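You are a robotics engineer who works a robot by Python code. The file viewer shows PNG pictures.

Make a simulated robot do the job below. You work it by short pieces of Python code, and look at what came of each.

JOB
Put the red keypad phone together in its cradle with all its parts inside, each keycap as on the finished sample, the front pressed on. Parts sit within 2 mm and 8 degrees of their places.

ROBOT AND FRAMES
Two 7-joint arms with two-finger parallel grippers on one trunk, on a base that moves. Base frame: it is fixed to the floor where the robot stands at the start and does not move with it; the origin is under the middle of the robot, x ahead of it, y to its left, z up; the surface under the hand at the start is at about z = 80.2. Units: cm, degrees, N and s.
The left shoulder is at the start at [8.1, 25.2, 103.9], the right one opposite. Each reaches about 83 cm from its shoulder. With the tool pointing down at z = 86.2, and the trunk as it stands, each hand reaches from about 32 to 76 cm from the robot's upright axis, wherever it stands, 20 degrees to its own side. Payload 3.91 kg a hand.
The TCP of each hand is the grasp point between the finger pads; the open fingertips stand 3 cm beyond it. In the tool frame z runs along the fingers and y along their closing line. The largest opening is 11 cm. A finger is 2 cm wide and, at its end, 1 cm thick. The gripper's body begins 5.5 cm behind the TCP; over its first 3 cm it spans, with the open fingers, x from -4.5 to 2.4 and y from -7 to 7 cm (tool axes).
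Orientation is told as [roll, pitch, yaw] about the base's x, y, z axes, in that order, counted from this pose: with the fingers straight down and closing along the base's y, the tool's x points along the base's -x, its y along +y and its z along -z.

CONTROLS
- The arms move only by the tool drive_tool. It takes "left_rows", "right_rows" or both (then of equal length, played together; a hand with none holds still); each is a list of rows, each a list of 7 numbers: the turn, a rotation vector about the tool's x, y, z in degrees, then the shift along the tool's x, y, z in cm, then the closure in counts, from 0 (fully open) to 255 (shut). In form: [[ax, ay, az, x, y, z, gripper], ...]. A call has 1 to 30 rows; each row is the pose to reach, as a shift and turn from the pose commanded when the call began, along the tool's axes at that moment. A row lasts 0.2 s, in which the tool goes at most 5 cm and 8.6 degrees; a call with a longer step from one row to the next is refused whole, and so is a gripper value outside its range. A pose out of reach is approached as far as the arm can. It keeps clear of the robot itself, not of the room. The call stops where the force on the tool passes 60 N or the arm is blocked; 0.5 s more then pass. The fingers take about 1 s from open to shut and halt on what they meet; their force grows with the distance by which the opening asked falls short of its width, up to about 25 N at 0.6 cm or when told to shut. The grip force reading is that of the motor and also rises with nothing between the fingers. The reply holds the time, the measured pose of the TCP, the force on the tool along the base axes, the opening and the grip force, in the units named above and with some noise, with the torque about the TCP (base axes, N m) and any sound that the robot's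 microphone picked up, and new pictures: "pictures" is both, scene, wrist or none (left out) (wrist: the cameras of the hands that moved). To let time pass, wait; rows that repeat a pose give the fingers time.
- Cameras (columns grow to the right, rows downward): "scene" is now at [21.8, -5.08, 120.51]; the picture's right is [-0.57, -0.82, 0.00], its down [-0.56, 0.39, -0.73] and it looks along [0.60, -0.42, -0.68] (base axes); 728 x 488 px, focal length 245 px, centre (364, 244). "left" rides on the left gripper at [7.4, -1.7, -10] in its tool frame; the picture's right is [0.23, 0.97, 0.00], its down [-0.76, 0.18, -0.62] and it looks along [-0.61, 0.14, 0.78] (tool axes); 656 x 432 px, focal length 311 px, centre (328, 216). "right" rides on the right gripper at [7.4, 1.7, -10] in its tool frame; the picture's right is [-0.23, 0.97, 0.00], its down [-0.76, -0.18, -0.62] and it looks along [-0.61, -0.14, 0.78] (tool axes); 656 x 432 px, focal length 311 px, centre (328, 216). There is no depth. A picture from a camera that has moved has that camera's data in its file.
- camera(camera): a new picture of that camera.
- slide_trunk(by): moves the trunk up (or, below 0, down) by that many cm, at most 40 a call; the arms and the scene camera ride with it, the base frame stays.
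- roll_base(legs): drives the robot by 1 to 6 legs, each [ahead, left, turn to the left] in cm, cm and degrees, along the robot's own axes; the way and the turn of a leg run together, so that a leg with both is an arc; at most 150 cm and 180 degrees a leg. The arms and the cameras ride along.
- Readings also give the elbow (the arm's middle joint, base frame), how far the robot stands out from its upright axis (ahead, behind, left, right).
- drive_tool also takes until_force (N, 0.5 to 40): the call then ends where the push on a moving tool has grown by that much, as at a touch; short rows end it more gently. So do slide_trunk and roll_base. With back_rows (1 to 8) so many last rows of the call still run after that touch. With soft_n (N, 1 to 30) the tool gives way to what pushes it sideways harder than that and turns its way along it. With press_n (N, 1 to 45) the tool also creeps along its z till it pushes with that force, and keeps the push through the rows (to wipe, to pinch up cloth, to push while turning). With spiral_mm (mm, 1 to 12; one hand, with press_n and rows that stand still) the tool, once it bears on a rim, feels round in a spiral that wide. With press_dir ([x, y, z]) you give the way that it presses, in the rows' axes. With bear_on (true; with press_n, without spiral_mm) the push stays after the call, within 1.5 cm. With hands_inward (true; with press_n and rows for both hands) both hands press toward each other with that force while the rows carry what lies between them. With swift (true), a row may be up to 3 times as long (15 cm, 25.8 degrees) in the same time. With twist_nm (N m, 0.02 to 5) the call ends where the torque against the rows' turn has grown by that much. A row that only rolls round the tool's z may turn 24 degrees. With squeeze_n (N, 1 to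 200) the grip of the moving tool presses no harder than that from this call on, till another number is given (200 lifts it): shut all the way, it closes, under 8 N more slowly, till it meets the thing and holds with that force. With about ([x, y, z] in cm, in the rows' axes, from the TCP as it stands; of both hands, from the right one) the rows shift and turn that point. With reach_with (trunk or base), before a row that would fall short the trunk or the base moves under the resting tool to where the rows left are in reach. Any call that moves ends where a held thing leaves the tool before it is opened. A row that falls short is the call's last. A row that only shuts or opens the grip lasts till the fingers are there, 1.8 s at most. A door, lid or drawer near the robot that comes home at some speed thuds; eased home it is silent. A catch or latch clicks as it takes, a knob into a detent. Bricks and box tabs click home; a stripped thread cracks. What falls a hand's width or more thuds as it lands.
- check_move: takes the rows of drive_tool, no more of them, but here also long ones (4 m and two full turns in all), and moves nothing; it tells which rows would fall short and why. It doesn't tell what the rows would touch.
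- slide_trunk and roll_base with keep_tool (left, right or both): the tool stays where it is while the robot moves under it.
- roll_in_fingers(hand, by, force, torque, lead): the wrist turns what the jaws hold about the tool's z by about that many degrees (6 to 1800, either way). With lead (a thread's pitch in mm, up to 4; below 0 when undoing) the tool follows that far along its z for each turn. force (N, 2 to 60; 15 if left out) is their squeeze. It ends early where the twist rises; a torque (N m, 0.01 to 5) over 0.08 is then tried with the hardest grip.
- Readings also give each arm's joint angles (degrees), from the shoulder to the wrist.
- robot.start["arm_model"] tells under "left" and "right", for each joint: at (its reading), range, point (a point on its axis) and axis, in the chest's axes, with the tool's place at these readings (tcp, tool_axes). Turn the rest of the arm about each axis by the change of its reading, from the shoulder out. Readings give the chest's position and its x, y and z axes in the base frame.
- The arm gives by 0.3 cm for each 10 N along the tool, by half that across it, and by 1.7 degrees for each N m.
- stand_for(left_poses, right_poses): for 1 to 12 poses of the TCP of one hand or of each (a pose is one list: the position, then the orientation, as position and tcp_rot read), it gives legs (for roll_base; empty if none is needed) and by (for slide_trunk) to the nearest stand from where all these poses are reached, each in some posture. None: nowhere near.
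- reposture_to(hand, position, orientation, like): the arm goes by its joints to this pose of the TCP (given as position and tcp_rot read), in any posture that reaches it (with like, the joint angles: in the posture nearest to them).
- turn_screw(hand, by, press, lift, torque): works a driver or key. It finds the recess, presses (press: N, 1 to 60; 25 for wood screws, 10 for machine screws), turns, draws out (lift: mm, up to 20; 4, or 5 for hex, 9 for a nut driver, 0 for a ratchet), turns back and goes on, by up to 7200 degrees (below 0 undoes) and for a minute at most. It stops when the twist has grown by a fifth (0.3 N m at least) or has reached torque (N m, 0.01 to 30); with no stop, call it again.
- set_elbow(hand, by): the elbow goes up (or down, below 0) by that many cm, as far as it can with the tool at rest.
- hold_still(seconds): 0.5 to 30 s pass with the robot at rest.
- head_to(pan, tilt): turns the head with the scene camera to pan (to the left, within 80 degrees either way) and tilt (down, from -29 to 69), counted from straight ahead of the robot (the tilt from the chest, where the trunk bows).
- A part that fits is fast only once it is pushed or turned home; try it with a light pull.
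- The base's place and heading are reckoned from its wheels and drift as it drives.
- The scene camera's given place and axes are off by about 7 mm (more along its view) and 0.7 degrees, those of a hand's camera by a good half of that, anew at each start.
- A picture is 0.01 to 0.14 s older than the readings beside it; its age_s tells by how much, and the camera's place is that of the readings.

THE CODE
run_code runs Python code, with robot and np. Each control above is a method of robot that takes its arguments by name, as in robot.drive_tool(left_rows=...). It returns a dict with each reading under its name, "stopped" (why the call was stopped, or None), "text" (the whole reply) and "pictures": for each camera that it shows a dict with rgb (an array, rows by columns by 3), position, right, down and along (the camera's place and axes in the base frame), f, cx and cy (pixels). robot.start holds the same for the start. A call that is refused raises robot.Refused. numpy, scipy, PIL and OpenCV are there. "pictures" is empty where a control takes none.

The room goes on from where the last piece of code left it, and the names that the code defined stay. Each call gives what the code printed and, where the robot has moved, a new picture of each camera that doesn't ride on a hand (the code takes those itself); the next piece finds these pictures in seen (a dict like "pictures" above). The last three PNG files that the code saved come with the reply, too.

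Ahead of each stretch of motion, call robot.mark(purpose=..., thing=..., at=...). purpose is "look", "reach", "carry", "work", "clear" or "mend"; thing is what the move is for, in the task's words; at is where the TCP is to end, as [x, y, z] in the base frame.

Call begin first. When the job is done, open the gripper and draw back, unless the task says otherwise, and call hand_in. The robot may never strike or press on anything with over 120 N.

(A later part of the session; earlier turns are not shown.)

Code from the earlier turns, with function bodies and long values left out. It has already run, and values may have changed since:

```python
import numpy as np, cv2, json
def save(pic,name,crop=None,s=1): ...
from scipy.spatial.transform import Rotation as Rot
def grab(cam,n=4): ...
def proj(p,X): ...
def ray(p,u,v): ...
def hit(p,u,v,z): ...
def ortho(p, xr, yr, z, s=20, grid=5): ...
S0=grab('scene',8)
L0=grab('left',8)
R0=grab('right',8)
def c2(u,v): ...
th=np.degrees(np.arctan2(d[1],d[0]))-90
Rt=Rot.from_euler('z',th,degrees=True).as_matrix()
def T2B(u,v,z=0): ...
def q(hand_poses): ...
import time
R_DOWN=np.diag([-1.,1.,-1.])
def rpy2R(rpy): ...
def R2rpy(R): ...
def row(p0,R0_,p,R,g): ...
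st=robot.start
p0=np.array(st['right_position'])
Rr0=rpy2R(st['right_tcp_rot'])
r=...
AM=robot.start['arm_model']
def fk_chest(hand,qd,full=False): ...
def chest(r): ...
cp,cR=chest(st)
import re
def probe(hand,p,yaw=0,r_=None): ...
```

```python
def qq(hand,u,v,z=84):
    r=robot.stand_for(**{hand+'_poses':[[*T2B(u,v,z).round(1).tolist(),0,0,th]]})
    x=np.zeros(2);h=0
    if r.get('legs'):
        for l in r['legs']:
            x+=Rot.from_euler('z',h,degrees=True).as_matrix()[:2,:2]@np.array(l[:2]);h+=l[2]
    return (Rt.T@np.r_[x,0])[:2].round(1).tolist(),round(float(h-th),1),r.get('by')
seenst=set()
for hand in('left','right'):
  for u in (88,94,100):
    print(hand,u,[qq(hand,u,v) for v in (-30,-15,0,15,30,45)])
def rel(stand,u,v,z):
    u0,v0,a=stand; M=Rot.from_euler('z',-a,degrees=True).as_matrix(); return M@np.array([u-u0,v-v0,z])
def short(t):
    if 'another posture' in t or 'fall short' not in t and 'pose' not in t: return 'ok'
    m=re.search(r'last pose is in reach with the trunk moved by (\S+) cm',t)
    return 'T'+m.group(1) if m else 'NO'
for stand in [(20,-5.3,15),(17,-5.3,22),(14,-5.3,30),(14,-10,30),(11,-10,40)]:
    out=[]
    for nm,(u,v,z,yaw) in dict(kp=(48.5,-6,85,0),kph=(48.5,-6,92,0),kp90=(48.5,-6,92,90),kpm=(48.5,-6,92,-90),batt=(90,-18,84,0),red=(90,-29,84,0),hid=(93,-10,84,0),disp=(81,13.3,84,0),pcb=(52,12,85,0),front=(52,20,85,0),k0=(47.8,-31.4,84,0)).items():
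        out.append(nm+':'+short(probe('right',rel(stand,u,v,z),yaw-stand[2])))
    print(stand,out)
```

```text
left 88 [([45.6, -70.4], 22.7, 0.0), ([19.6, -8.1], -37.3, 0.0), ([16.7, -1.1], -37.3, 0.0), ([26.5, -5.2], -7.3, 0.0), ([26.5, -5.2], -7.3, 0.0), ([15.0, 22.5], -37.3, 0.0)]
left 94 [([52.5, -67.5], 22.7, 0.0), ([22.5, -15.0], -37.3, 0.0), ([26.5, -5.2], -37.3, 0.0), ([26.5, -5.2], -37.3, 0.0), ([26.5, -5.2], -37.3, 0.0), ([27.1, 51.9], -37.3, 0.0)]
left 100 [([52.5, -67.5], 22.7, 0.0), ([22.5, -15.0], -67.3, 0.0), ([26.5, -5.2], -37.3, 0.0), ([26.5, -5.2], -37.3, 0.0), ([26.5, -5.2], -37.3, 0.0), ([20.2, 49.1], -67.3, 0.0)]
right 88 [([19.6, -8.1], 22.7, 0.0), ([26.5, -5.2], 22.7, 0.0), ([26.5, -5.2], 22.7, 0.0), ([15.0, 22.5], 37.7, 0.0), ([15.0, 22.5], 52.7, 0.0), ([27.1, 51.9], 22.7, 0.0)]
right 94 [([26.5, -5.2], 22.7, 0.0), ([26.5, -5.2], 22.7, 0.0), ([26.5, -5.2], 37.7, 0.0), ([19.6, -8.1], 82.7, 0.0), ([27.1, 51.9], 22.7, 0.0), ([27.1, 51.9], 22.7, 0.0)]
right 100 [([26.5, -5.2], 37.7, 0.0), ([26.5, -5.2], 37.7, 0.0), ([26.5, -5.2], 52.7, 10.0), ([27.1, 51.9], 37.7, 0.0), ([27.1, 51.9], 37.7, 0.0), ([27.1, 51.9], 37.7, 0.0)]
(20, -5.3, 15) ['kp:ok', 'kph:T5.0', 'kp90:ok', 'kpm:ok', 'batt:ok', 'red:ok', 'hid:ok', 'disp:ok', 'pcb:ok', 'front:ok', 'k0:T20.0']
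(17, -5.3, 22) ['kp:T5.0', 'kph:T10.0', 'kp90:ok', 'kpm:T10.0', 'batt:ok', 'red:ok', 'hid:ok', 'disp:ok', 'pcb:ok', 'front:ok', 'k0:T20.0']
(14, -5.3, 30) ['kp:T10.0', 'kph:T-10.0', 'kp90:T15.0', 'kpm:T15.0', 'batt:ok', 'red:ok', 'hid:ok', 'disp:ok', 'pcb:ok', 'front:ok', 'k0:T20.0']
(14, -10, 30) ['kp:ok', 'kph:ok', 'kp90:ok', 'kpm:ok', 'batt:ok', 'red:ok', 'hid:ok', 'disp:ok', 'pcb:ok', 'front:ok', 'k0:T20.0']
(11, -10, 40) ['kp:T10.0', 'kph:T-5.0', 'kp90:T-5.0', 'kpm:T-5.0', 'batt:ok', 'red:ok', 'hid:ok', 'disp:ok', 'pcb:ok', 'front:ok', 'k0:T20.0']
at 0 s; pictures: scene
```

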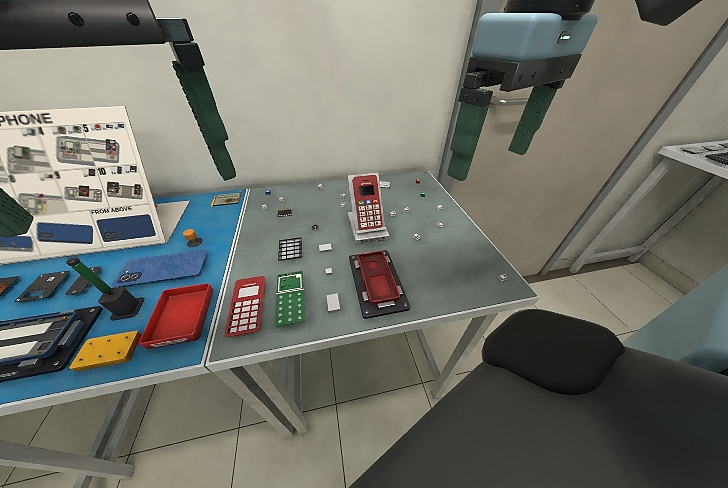

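```python
from scipy.optimize import least_squares
def ik(hand,p,R,cp,cR,q0,elbz=None,w=0.002):
    lim=np.array(AM[hand]['range']); pc=cR.T@(np.array(p)-cp); Rc=cR.T@R
    def f(q):
        a,b,pp,_=fk_chest(hand,q,True)
        e=[*(a-pc),*(20*Rot.from_matrix(b@Rc.T).as_rotvec()),*(w*(q-q0))]
        if elbz is not None: e.append(0.3*((cp+cR@pp[3])[2]-elbz))
        return e
    s=least_squares(f,np.clip(q0,lim[:,0]+1,lim[:,1]-1),bounds=(lim[:,0],lim[:,1]))
    a,b,pp,_=fk_chest(hand,s.x,True)
    return s.x,np.linalg.norm(s.fun[:6]),cp+cR@pp[3]
stand=(18,-12,18)
for nm,(u,v,z,yaw) in dict(kp=(48.5,-6,85,0),kph=(48.5,-6,92,0),kp90=(48.5,-6,92,90),kpm=(48.5,-6,92,-90),batt=(90,-18,84,0),red=(90,-29,84,0),kj=(63.7,-18.6,84,0),ki=(67,-26,84,0),hid=(93,-10,84,0),spk=(72.6,5.6,84,0),pcb=(52,12,85,0),grid=(66,12,85,0)).items():
    p=rel(stand,u,v,z); print(nm,p.round(1),short(probe('right',p,yaw-stand[2])),short(probe('left',p,yaw-stand[2])))
    for ez in (98,104,110,116):
        qs,e,el=ik('right',p,rpy2R([0,0,yaw-stand[2]]),cp,cR,np.array([100,50,80,90,80,-90,0.]),ez)
        print('    ',qs.round(0),round(e,2),el.round(0))
```

```text
kp [30.9 -3.7 85. ] ok ok
     [ 112.   18.  -80.  133.   86. -102.  132.] 0.0 [ 40. -33.  98.]
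     [124.  19. -90. 133.  90. -90. 132.] 0.0 [ 41. -33. 104.]
     [135.  18. -99. 133.  94. -78. 132.] 0.0 [ 40. -33. 110.]
     [ 147.   15. -109.  133.   99.  -66.  130.] 0.0 [ 39. -31. 116.]
kph [30.9 -3.7 92. ] ok ok
     [-54. 147. 102. 138. 100. -87. 124.] 5.26 [ 38. -41. 105.]
     [-48. 147.  97. 138. 102. -83. 123.] 4.97 [ 37. -41. 108.]
     [-42. 147.  92. 138. 104. -78. 123.] 4.82 [ 37. -41. 111.]
     [-36. 147.  87. 138. 107. -74. 121.] 4.84 [ 36. -41. 114.]
kp90 [30.9 -3.7 92. ] ok ok
     [ 111.   13.  -65.  131.   95. -115.   45.] 0.0 [ 41. -30.  98.]
     [ 122.   17.  -74.  131.   99. -102.   43.] 0.0 [ 41. -32. 104.]
     [-42. 147.  92. 138. 104. -78.  33.] 4.82 [ 37. -41. 111.]
     [-36. 147.  87. 138. 107. -74.  31.] 4.83 [ 36. -41. 114.]
kpm [30.9 -3.7 92. ] ok ok
     [ 170.   14. -124.  123.  141.  -53.  172.] 6.26 [ 32. -31. 126.]
     [ 170.   14. -124.  123.  141.  -53.  172.] 6.25 [ 32. -31. 126.]
     [ 170.   13. -124.  123.  142.  -53.  172.] 6.25 [ 32. -30. 127.]
     [ 170.   13. -124.  122.  142.  -53.  172.] 6.24 [ 32. -30. 127.]
batt [ 66.6 -28.   84. ] ok NO
     [ 110.   29.  -62.   60.   69. -101.   44.] 0.0 [ 38. -39.  98.]
     [124.  31. -93.  60.  92. -88.  46.] 0.0 [ 38. -40. 104.]
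     [ 138.   27. -124.   60.  115.  -75.   43.] 0.0 [ 38. -38. 110.]
     [ 147.   20. -147.   61.  137.  -65.   36.] 0.2 [ 38. -35. 114.]
red [ 63.2 -38.4  84. ] ok NO
     [ 108.   43.  -61.   67.   72. -101.   38.] 0.0 [ 34. -46.  98.]
     [124.  46. -93.  67.  91. -88.  39.] 0.0 [ 34. -47. 104.]
     [ 141.   42. -124.   67.  111.  -75.   37.] 0.0 [ 34. -45. 110.]
     [ 150.   34. -147.   68.  129.  -65.   31.] 0.12 [ 35. -43. 114.]
kj [ 41.4 -20.4  84. ] ok NO
     [ 107.   50.  -73.  128.   84. -100.   93.] 0.0 [ 31. -49.  98.]
     [124.  52. -92. 128.  89. -88.  94.] 0.0 [ 31. -49. 104.]
     [ 141.   50. -112.  128.   94.  -77.   94.] 0.0 [ 31. -49. 110.]
     [ 156.   44. -129.  128.  100.  -64.   92.] 0.0 [ 31. -46. 116.]
ki [ 42.3 -28.5  84. ] ok NO
     [ 100.   63.  -64.  126.   84. -100.   79.] 0.0 [ 25. -53.  98.]
     [125.  65. -93. 126.  89. -88.  79.] 0.0 [ 25. -54. 104.]
     [ 148.   62. -120.  126.   94.  -77.   79.] 0.0 [ 25. -53. 110.]
     [ 165.   54. -142.  126.  100.  -64.   77.] 0.0 [ 26. -51. 116.]
hid [ 71.9 -21.3  84. ] ok NO
     [ 109.   -3.   -1.   28.    0. -103.   22.] 0.24 [ 41. -23.  99.]
     [124.   8. -97.  24.  97. -88.  34.] 0.02 [ 42. -27. 104.]
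     [ 136.    5. -147.   32.  145.  -75.   31.] 0.49 [ 41. -26. 108.]
     [ 139.    7. -147.   39.  144.  -70.   33.] 1.19 [ 41. -28. 110.]
spk [57.4 -0.1 84. ] ok ok
     [ 112.    6.  -73.   72.   74. -101.   81.] 0.0 [ 41. -26.  98.]
     [124.   8. -92.  72.  91. -88.  83.] 0.0 [ 42. -27. 104.]
     [ 136.    5. -111.   72.  108.  -75.   80.] 0.0 [ 41. -25. 110.]
     [ 149.   -3. -133.   72.  132.  -61.   72.] 0.01 [ 39. -21. 116.]
pcb [39.8 12.3 85. ] ok ok
     [ 112.   -7.  -79.   91.   79. -102.  115.] 0.0 [ 40. -18.  98.]
     [124.  -6. -90.  91.  90. -90. 116.] 0.0 [ 41. -19. 104.]
     [ 135.   -7. -101.   91.  102.  -78.  114.] 0.0 [ 40. -18. 110.]
     [ 148.  -11. -112.   91.  116.  -65.  110.] 0.0 [ 38. -16. 116.]
grid [53.1  8.  85. ] ok ok
     [ 112.   -5.  -72.   70.   72. -103.   89.] 0.0 [ 41. -20.  98.]
     [124.  -3. -90.  70.  90. -90.  91.] 0.0 [ 41. -21. 104.]
     [ 136.   -5. -108.   70.  108.  -77.   89.] 0.0 [ 41. -20. 110.]
     [ 149.  -12. -128.   70.  133.  -63.   80.] 0.01 [ 38. -16. 116.]
at 0 s; pictures: scene
```

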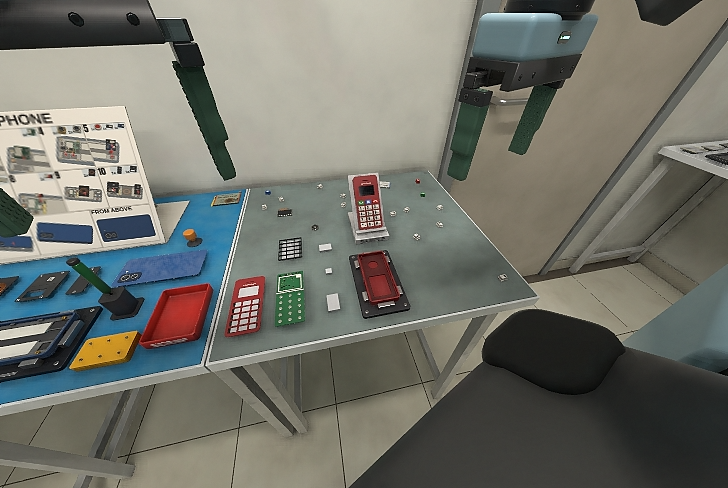

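```python
def tri(obs):
    A=np.zeros((3,3));b=np.zeros(3)
    for p,(u,v) in obs:
        d=ray(p,u,v);d=d/np.linalg.norm(d);M=np.eye(3)-np.outer(d,d);A+=M;b+=M@p['position']
    X=np.linalg.solve(A,b)
    return X,[np.round(proj(p,X)-np.array(uv),1).tolist() for p,uv in obs]
X,e=tri([(S0,c2(592,102)),(L0,(95/2,412/2))]);print('sample top left',(Rt.T@X).round(1),e)
X,e=tri([(S0,c2(622,360)),(L0,(232/2,213/2)),(R0,(790/2,393/2))]);print('sample base FL',(Rt.T@X).round(1),e)
X,e=tri([(S0,c2(592,250)),(L0,(197/2,335/2))]);print('sample base BL',(Rt.T@X).round(1),e)
X,e=tri([(S0,c2(614,429)),(L0,(274/2,176/2)),(R0,(829/2,340/2))]);print('cradle screw',(Rt.T@X).round(1),e)
X,e=tri([(S0,c2(514,482)),(L0,(373/2,192/2))]);print('small riser',(Rt.T@X).round(1),e)
X,e=tri([(S0,c2(533,608)),(L0,(417/2,88/2)),(R0,(968/2,211/2))]);print('big riser',(Rt.T@X).round(1),e)
X,e=tri([(S0,c2(194,568)),(L0,(585/2,293/2)),(R0,(1136/2,328/2))]);print('front window',(Rt.T@X).round(1),e)
X,e=tri([(S0,c2(359,678)),(L0,(545/2,136/2)),(R0,(1103/2,200/2))]);print('pcb dome',(Rt.T@X).round(1),e)
print(T2B(18,-12),th+18)
save(L0,'l0.png',(0,0,360,230),4)
save(R0,'r0.png',(180,20,656,270),3)
```

```text
sample top left [72.9 -3.5 93.8] [[-0.5, 0.5], [-1.7, 0.2]]
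sample base FL [64.4 -3.9 81.1] [[1.9, 1.6], [-1.5, 5.1], [2.1, -1.6]]
sample base BL [73.4 -3.1 83.3] [[-0.3, 0.3], [-0.8, 0.1]]
cradle screw [60.  -2.3 80.4] [[1.0, 0.5], [-0.1, 2.3], [0.9, -0.7]]
small riser [55.7  3.8 82.4] [[0.1, -0.1], [0.2, 0.0]]
big riser [49.4  3.5 80.1] [[1.6, 0.6], [0.1, 3.5], [1.6, -1.4]]
front window [55.2 19.6 80.2] [[1.9, 0.4], [-0.1, 3.2], [1.8, -2.0]]
pcb dome [47.1 11.5 80.4] [[2.2, 0.7], [-0.3, 4.3], [2.5, -2.2]]
[ 11.98949664 -18.00699782   0.        ] -4.653291681987483
at 0 s; pictures: l0.png, r0.png
```

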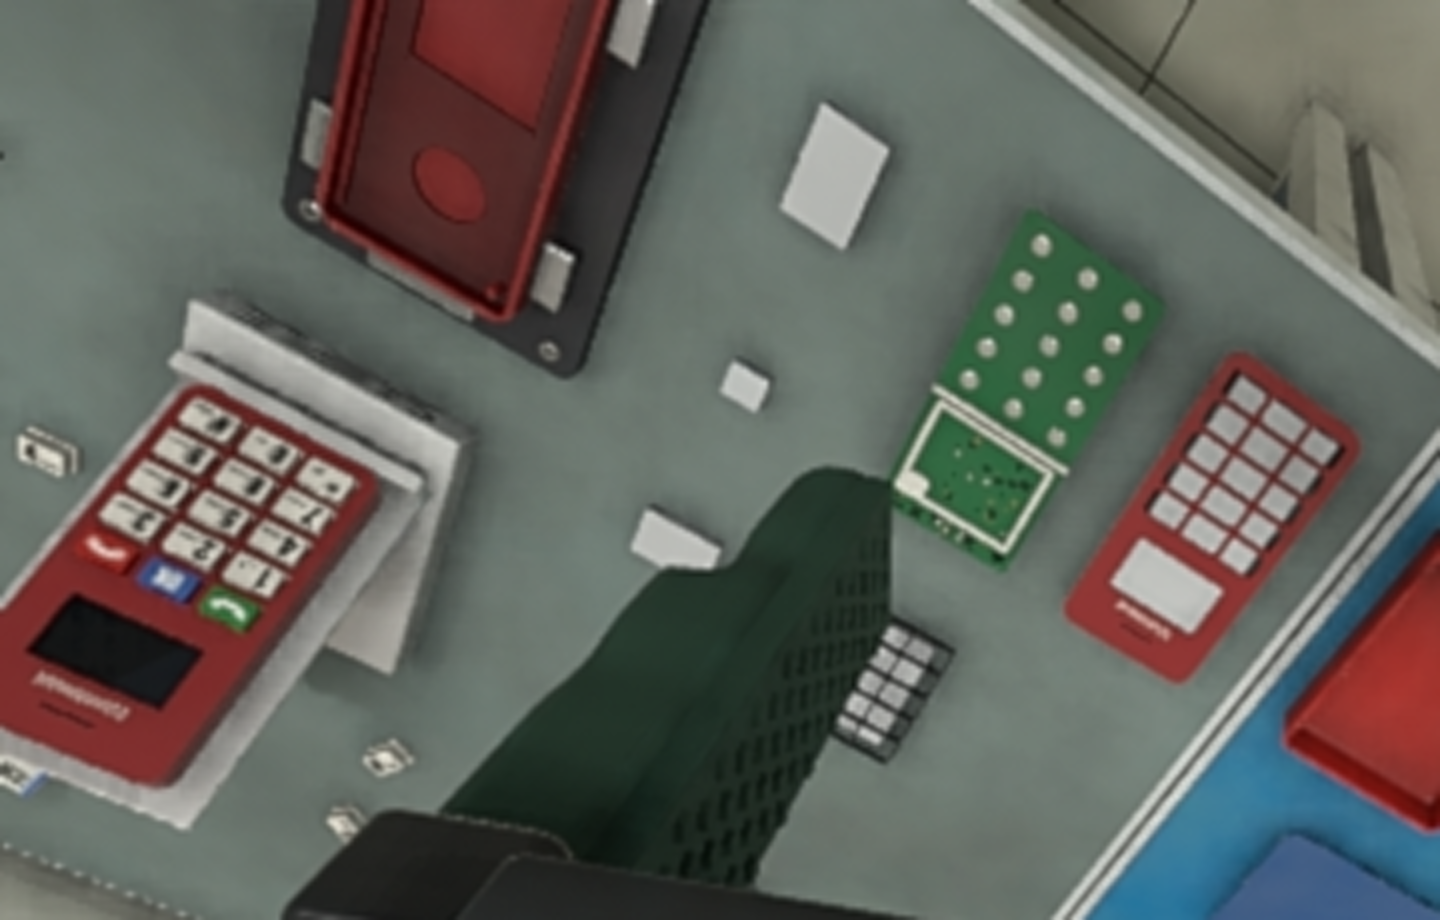

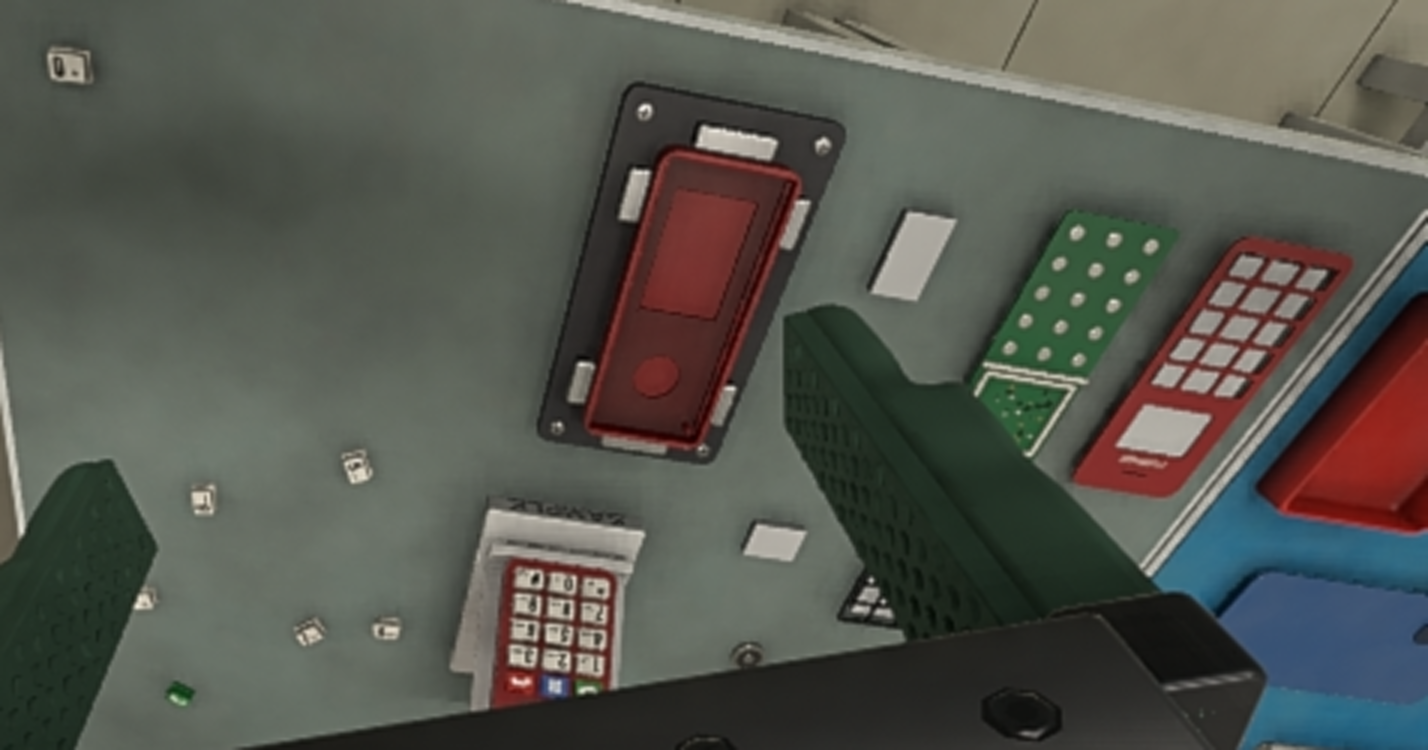

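```python
p=rel(stand,68,-22,103); Rr=rpy2R([0,0,-18])
qs,e,el=ik('right',p,Rr,cp,cR,np.array([124,50,-90,110,90,-90,80.]),116);print(p,qs.round(0),e,el)
robot.mark(purpose='reach',thing='battery',at=T2B(68,-22,103).round(1).tolist())
r=robot.reposture_to(hand='right',position=p.tolist(),orientation=[0,0,-18],like=qs.tolist())
print(r['text'])
```

```text
[ 44.46265587 -24.96141488 103.        ] [157.  53. -99. 113. 116. -99.  78.] 0.0004310719025985214 [ 27.14625908 -49.79861717 115.9926788 ]
time_s: 5.3
left_position: [43.14, -0.98, 114.17]
left_tcp_rot: [0.0, 0.0, 0.0]
left_ft_force: [-0.2, 0.0, 0.4]
left_ft_torque: [-0.01, 0.01, 0.01]
left_finger_gap: 11.0
left_grip_force: 0.1
left_joint angles: [148.5, 6.2, -69.6, 80.9, -66.7, 114.9, -95.5]
left_elbow: [38.17, 25.84, 119.16]
right_position: [44.46, -24.94, 103.03]
right_tcp_rot: [-0.2, 0.2, -18.0]
right_ft_force: [0.3, 0.6, -1.0]
right_ft_torque: [0.01, 0.0, 0.02]
right_finger_gap: 11.0
right_grip_force: 0.1
right_joint angles: [153.5, 52.7, -94.8, 112.4, 114.3, -100.8, 79.3]
right_elbow: [27.82, -50.13, 115.19]
trunk travel left (down, up): [-30.0, 21.4]
robot x, y, heading: [-0.36, 0.11, -0.1]
stands out: [49.6, 31.5, 33.1, 56.6]
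chest position: [6.38, -0.03, 105.19]
chest axes: [[0.8338, 0.0, -0.552], [0.0, 1.0, 0.0], [0.552, 0.0, 0.8338]]
head pan, tilt: [-34.9, 43.0]
at 5 s; pictures: scene
```

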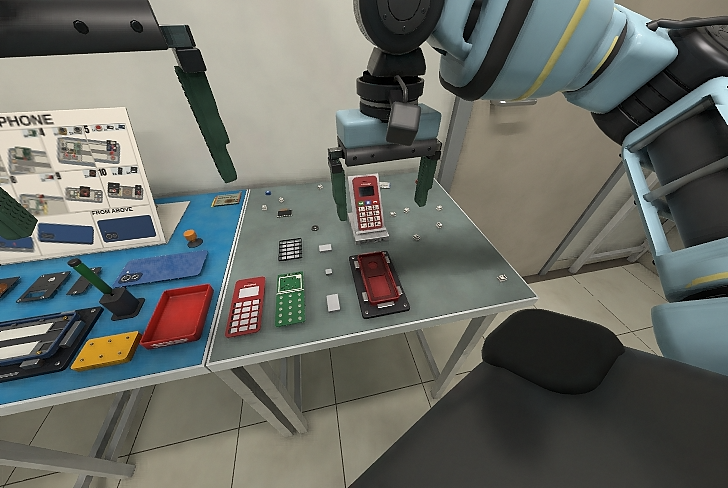

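```python
import pickle
PICS=[]
def shot(cam,n=4,tag=''):
    rs=[robot.camera(camera=cam) for i in range(n)]
    ps=[x['pictures'][cam] for x in rs]
    p=dict(ps[-1]); p['rgb']=np.mean([q['rgb'].astype(float) for q in ps],0).round().astype(np.uint8)
    for k in('position','right','down','along'): p[k]=np.mean([q[k] for q in ps],0)
    p['cam']=cam;p['tag']=tag;p['id']=len(PICS);p['spread']=np.std([q['position'] for q in ps],0)
    PICS.append(p); return p
print(robot.camera(camera='right')['text'])
R1=shot('right',6,'start stand');print(R1['spread'],R1['position'])
save(R1,'r1.png',(0,0,656,300),2)
tg=T2B(18,-12); x0,y0,h0=r['robot x, y, heading']
dth=np.radians(-4.65-h0)
# chord -> arc leg
ch=Rot.from_euler('z',-h0,degrees=True).as_matrix()[:2,:2]@(tg[:2]-np.array([x0,y0]))
leg=Rot.from_euler('z',-dth/2).as_matrix()[:2,:2]@ch
print(leg)
r=robot.roll_base(legs=[[float(leg[0]),float(leg[1]),float(np.degrees(dth))]])
print(r['text'])
R2=shot('right',6,'stand1');save(R2,'r2.png',(0,0,656,300),2)
L2=shot('left',6,'stand1');save(L2,'l2.png',(0,0,656,300),2)
```

```text
taken
[7.10542736e-15 0.00000000e+00 0.00000000e+00] [ 38.14 -21.03 112.98]
[ 13.08965146 -17.589676  ]
time_s: 7.6
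left_position: [55.12, -21.91, 114.22]
left_tcp_rot: [0.0, 0.0, -4.4]
left_ft_force: [0.2, -0.2, 0.2]
left_ft_torque: [-0.04, -0.01, 0.04]
left_finger_gap: 11.0
left_grip_force: 0.0
left_joint angles: [148.6, 6.2, -69.5, 80.9, -66.7, 114.9, -95.5]
left_elbow: [51.79, 5.27, 119.46]
right_position: [54.45, -46.1, 103.02]
right_tcp_rot: [-0.3, 0.1, -22.5]
right_ft_force: [-0.1, -1.1, 0.2]
right_ft_torque: [0.0, -0.03, 0.0]
right_finger_gap: 11.0
right_grip_force: 0.1
right_joint angles: [153.5, 52.7, -94.7, 112.4, 114.3, -100.8, 79.3]
right_elbow: [35.83, -69.57, 114.98]
trunk travel left (down, up): [-30.2, 21.2]
robot x, y, heading: [12.3, -17.71, -4.4]
stands out: [49.5, 31.6, 33.2, 56.6]
chest position: [18.52, -18.1, 105.17]
chest axes: [[0.8317, -0.0648, -0.5514], [0.0772, 0.997, -0.0006], [0.5498, -0.0421, 0.8342]]
head pan, tilt: [-34.9, 43.0]
at 8 s; pictures: scene, r1.png, r2.png, l2.png
```

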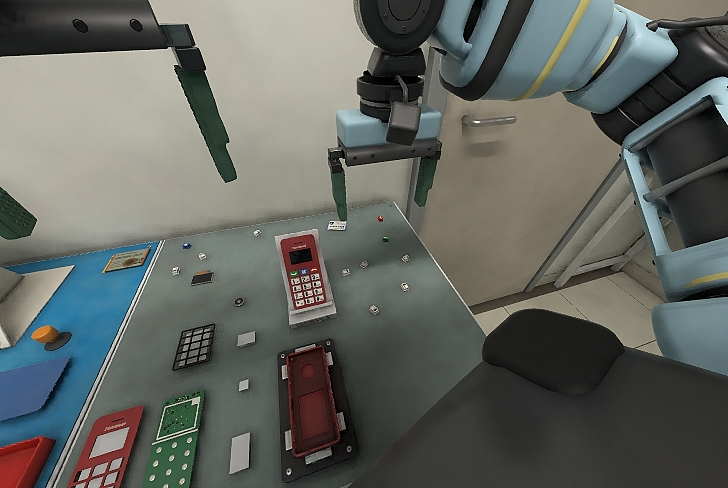

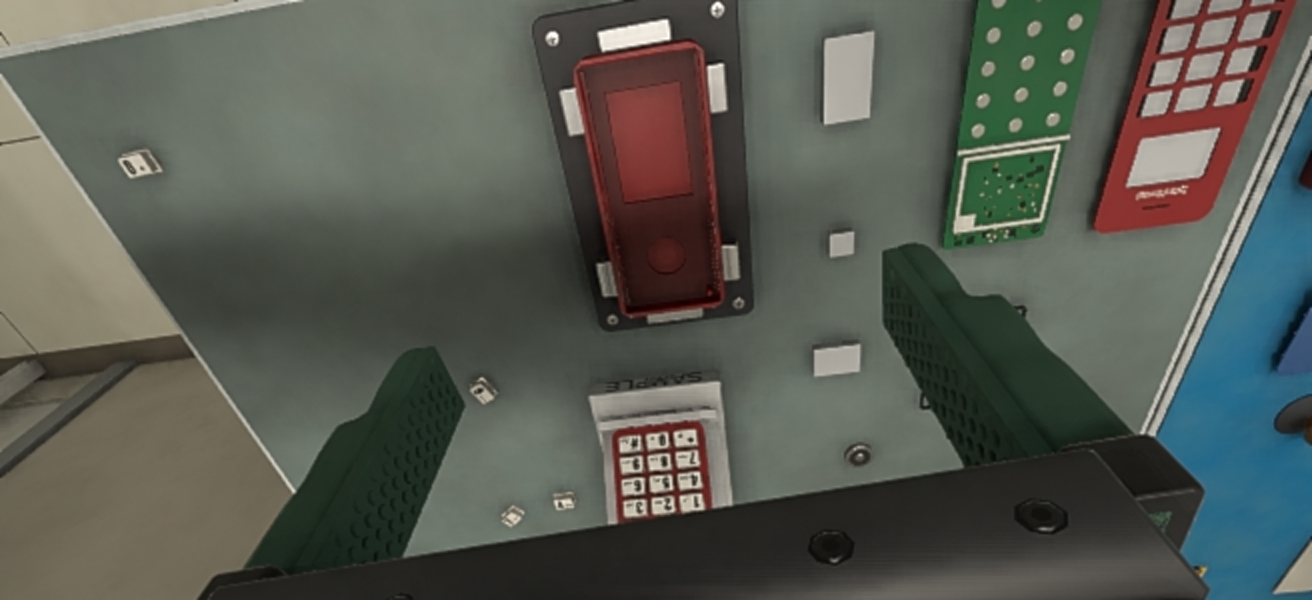

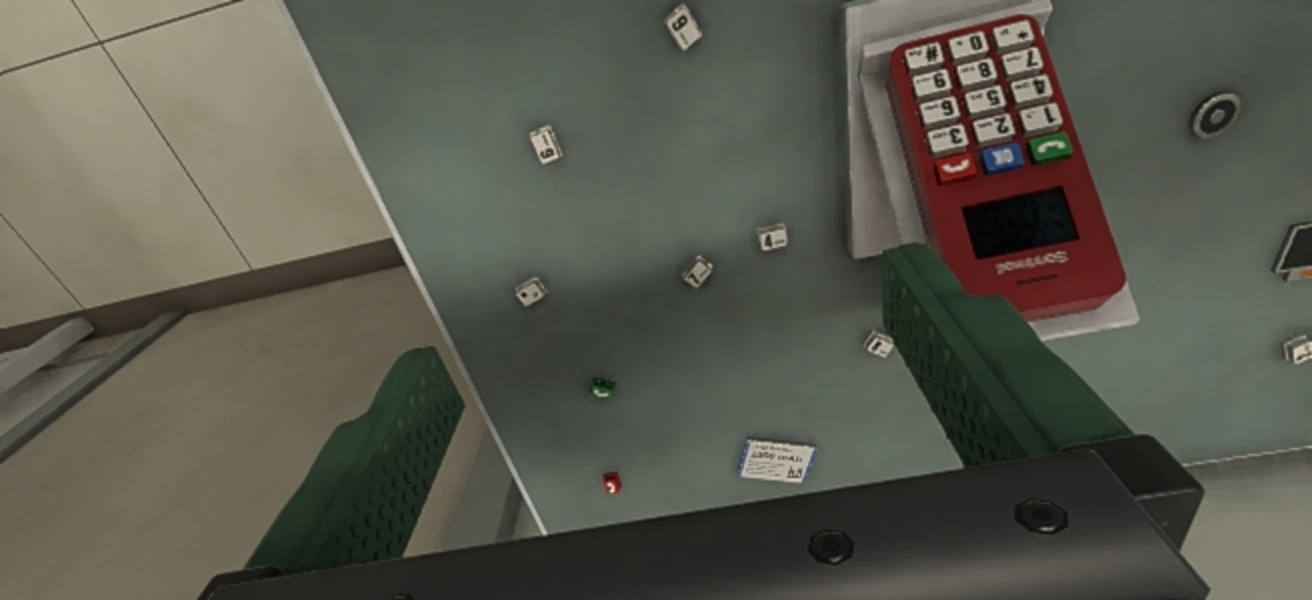

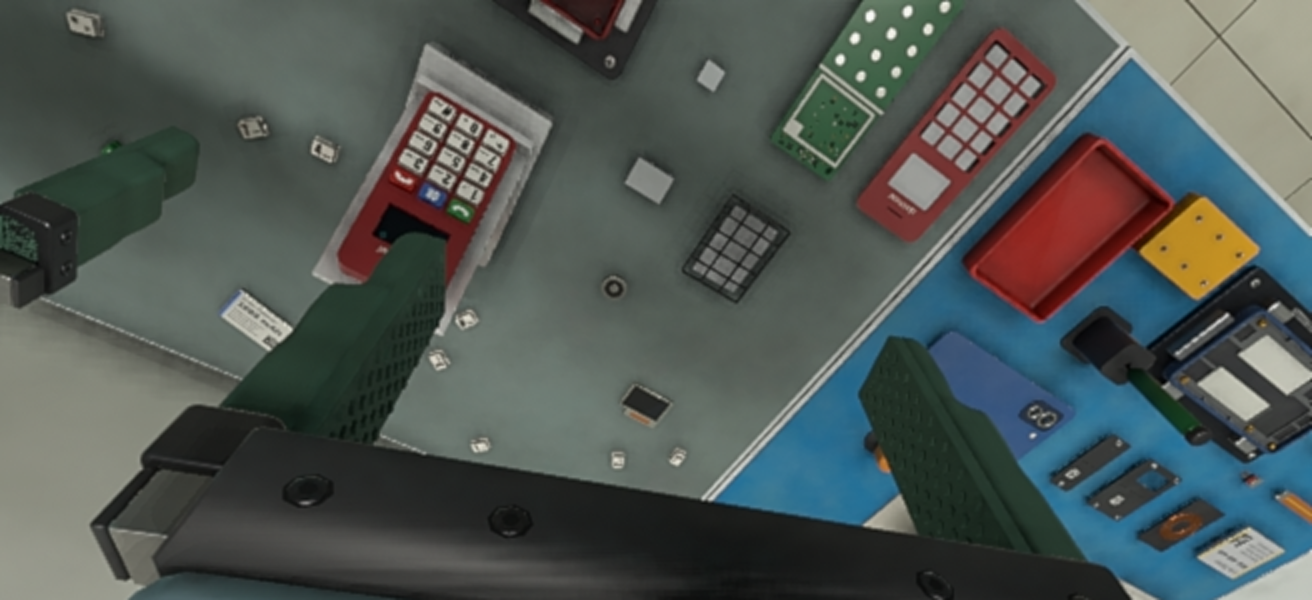

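```python
a=robot.camera(camera='right')['pictures']['right'];b=robot.camera(camera='right')['pictures']['right']
print(np.std(a['rgb'].astype(float)-b['rgb']),a['position'],b['position'])
save(R1,'a.png',(250,0,450,200),6)
save(R2,'b.png',(420,0,656,200),6)
save(R2,'c.png',(240,0,470,260),5)
```

```text
1.118799967614436 [ 48.44 -41.48 113.12] [ 48.44 -41.48 113.12]
at 8 s; pictures: a.png, b.png, c.png
```

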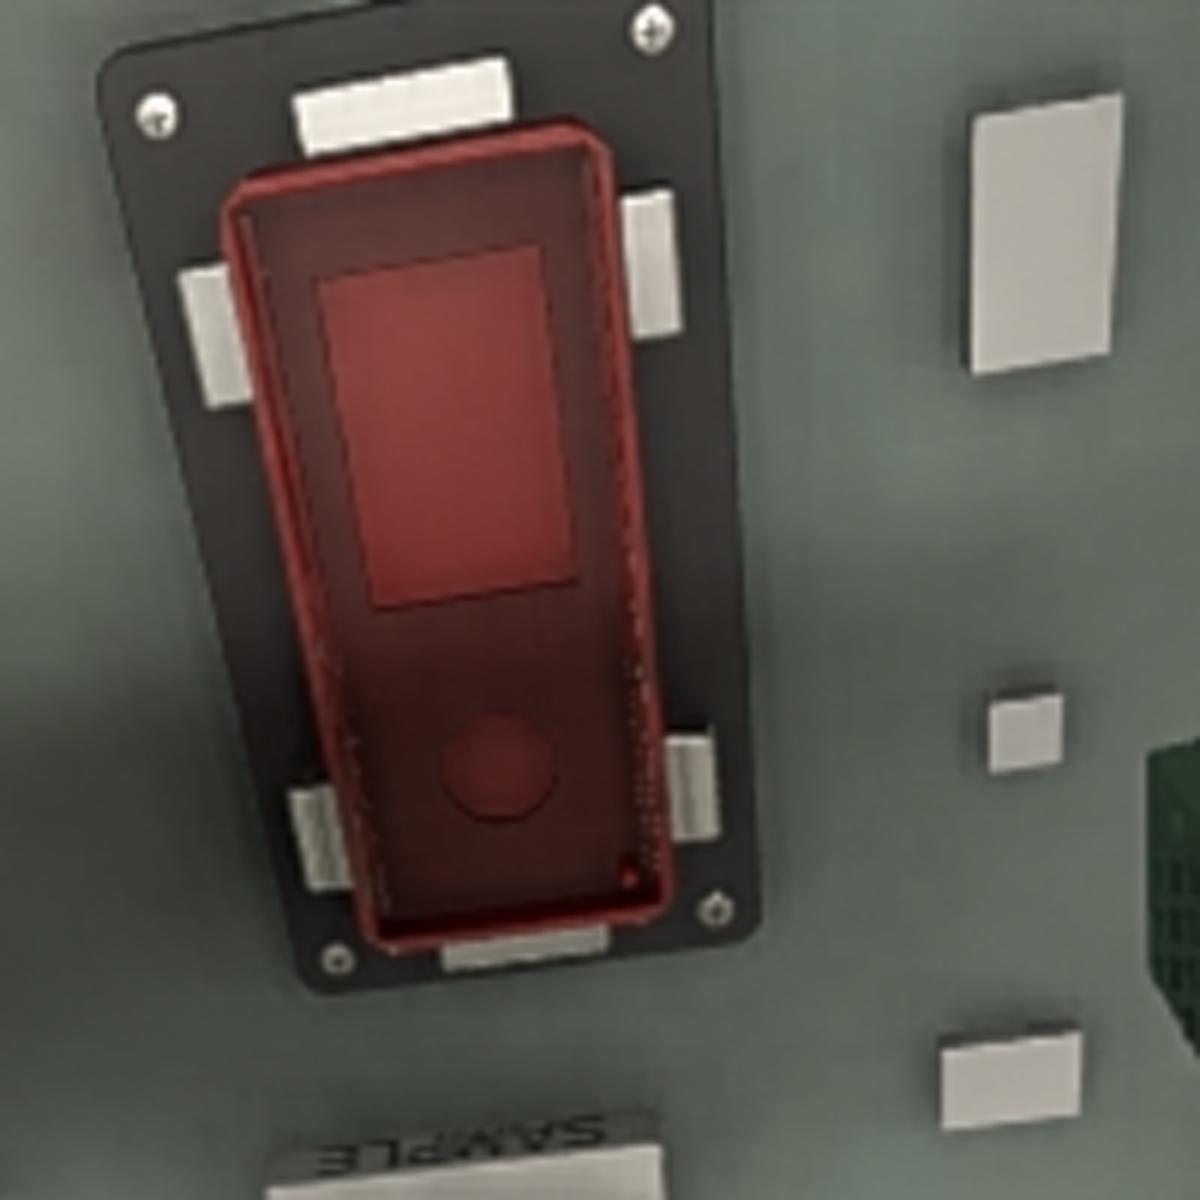

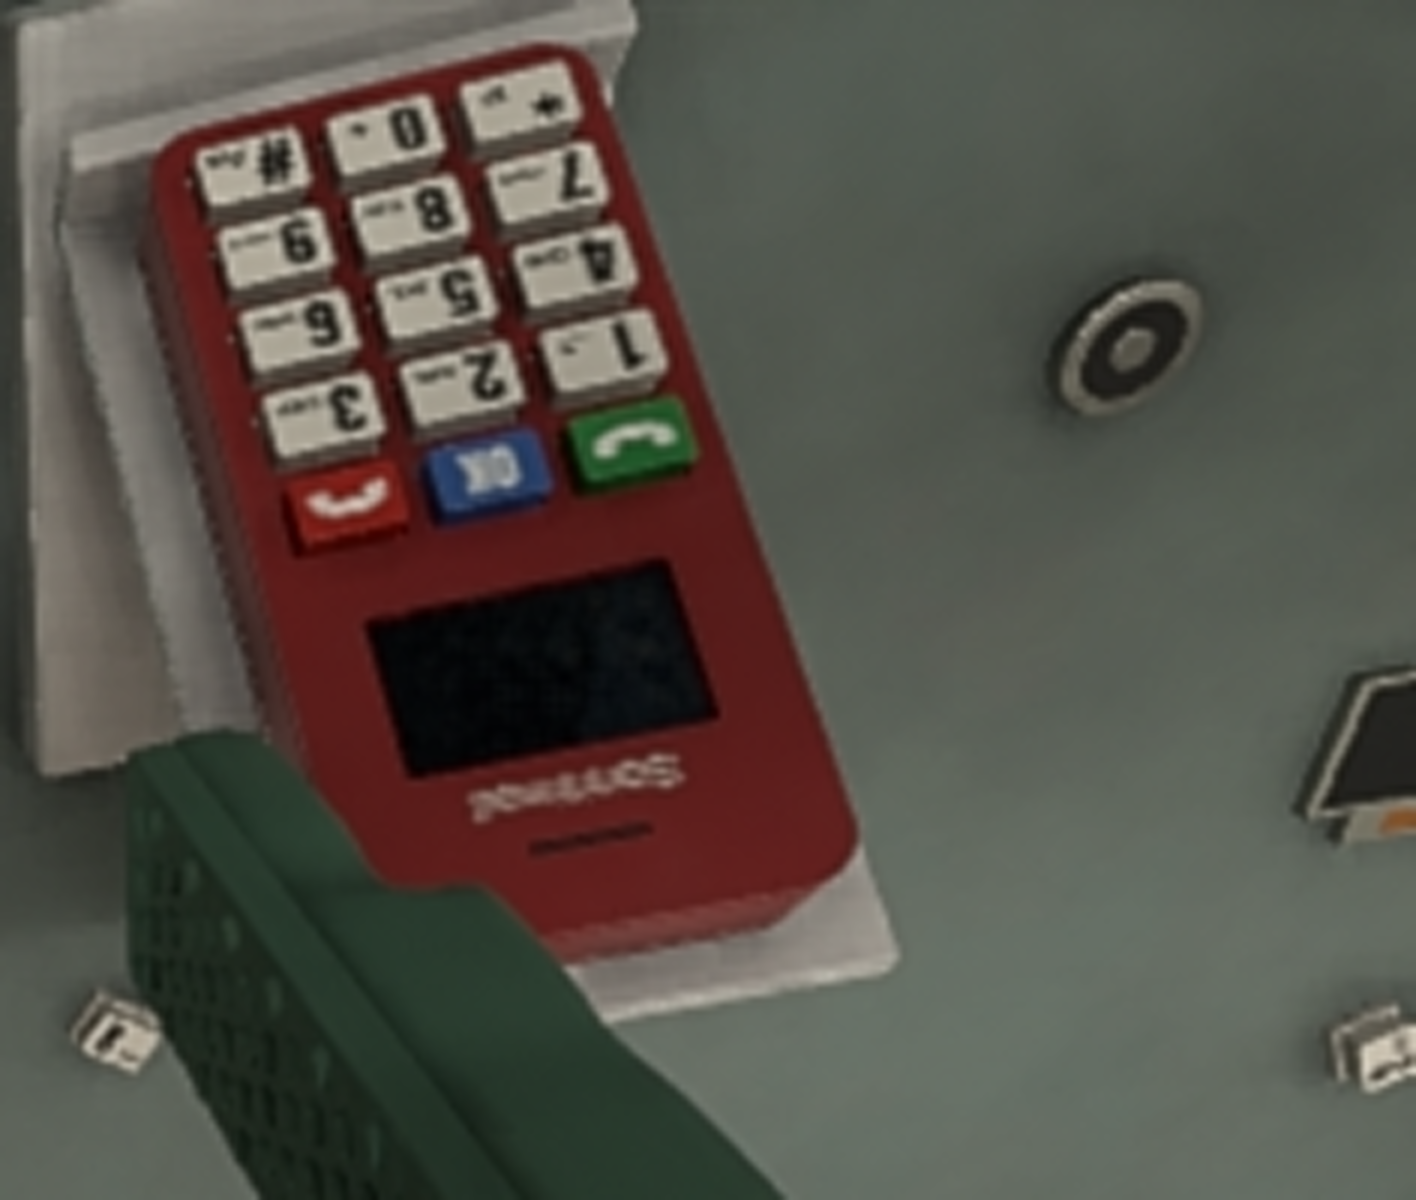

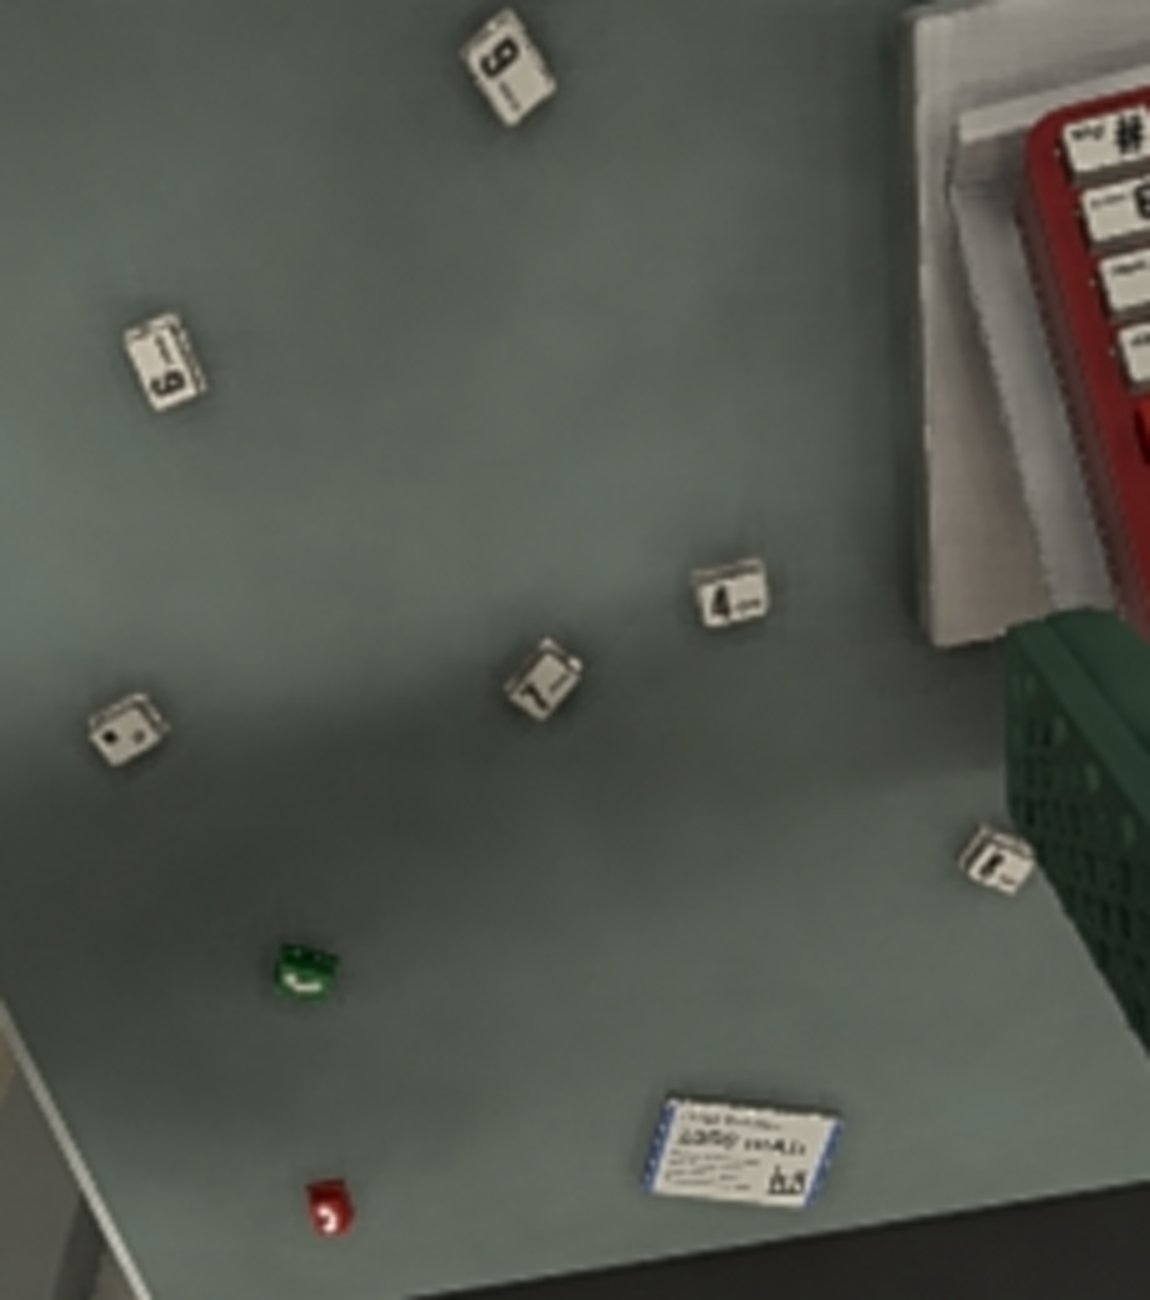

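```python
def camR(p): return np.stack([p['right'],p['down'],p['along']],1)
def mount(p,pos,rpy):
    R=rpy2R(rpy); return (R.T@(p['position']-np.array(pos))).round(3),(R.T@camR(p))
for p,pos,rpy in [(R0,st['right_position'],st['right_tcp_rot']),(R1,[44.46,-24.94,103.03],[-0.2,0.2,-18.0]),(R2,r['right_position'],r['right_tcp_rot']),(L0,st['left_position'],st['left_tcp_rot']),(L2,r['left_position'],r['left_tcp_rot'])]:
    t,M=mount(p,pos,rpy); print(t,M.T.round(4).tolist())
print(r['right_position'],r['right_tcp_rot'],r['right_joint angles'])
print(r['pictures'].keys(), {k:v for k,v in r['pictures']['scene'].items() if k!='rgb'})
for h,pp_ in(('right',R2),('left',L2)):
    c,cR_=chest(r);a,b=fk_chest(h,r[h+'_joint angles']);print(c+cR_@a,R2rpy(cR_@b))
def orthoT(p,ur,vr,z,s=20,grid=5,corr=None):
    q=dict(p)
    for k in('position','right','down','along'): q[k]=Rt.T@p[k]
    return ortho(q,ur,vr,z,s,grid)
S2=shot('scene',6)
save(orthoT(R2,(58,98),(-38,16),80.8,24),'a.png')
save(orthoT(L2,(44,98),(-32,26),80.8,20),'b.png')
```

```text
[  7.165   1.63  -10.005] [[-0.2274, 0.9738, -0.0002], [-0.7634, -0.1784, -0.6208], [-0.6047, -0.141, 0.7839]]
[ 7.254  1.731 -9.931] [[-0.2289, 0.9734, -0.0008], [-0.7594, -0.1792, -0.6254], [-0.6091, -0.1425, 0.7802]]
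[  7.338   1.916 -10.097] [[-0.228, 0.9737, -0.0021], [-0.7619, -0.1797, -0.6223], [-0.6063, -0.1403, 0.7828]]
[  7.35  -1.8  -10.1 ] [[0.2284, 0.9736, 0.0009], [-0.7605, 0.179, -0.6242], [-0.6079, 0.1419, 0.7813]]
[  7.449  -1.737 -10.02 ] [[0.228, 0.9737, 0.0003], [-0.7602, 0.1781, -0.6248], [-0.6085, 0.1422, 0.7808]]
[54.45, -46.1, 103.02] [-0.3, 0.1, -22.5] [153.5, 52.7, -94.7, 112.4, 114.3, -100.8, 79.3]
dict_keys(['scene']) {'position': array([ 33.38, -24.36, 120.75]), 'right': array([-6.335e-01, -7.737e-01,  2.000e-04]), 'down': array([-0.5276,  0.4318, -0.7315]), 'along': array([ 0.5659, -0.4635, -0.6818]), 'f': 245.1, 'cx': 364.0, 'cy': 244.0, 'age_s': 0.021}
[ 54.58002282 -45.9180253  103.07384409] [-1.36925056e-01 -1.28402702e-02 -2.24762492e+01]
[ 55.15352521 -21.91539596 114.24795197] [-0.09920465 -0.10126802 -4.44086126]
at 8 s; pictures: a.png, b.png
```

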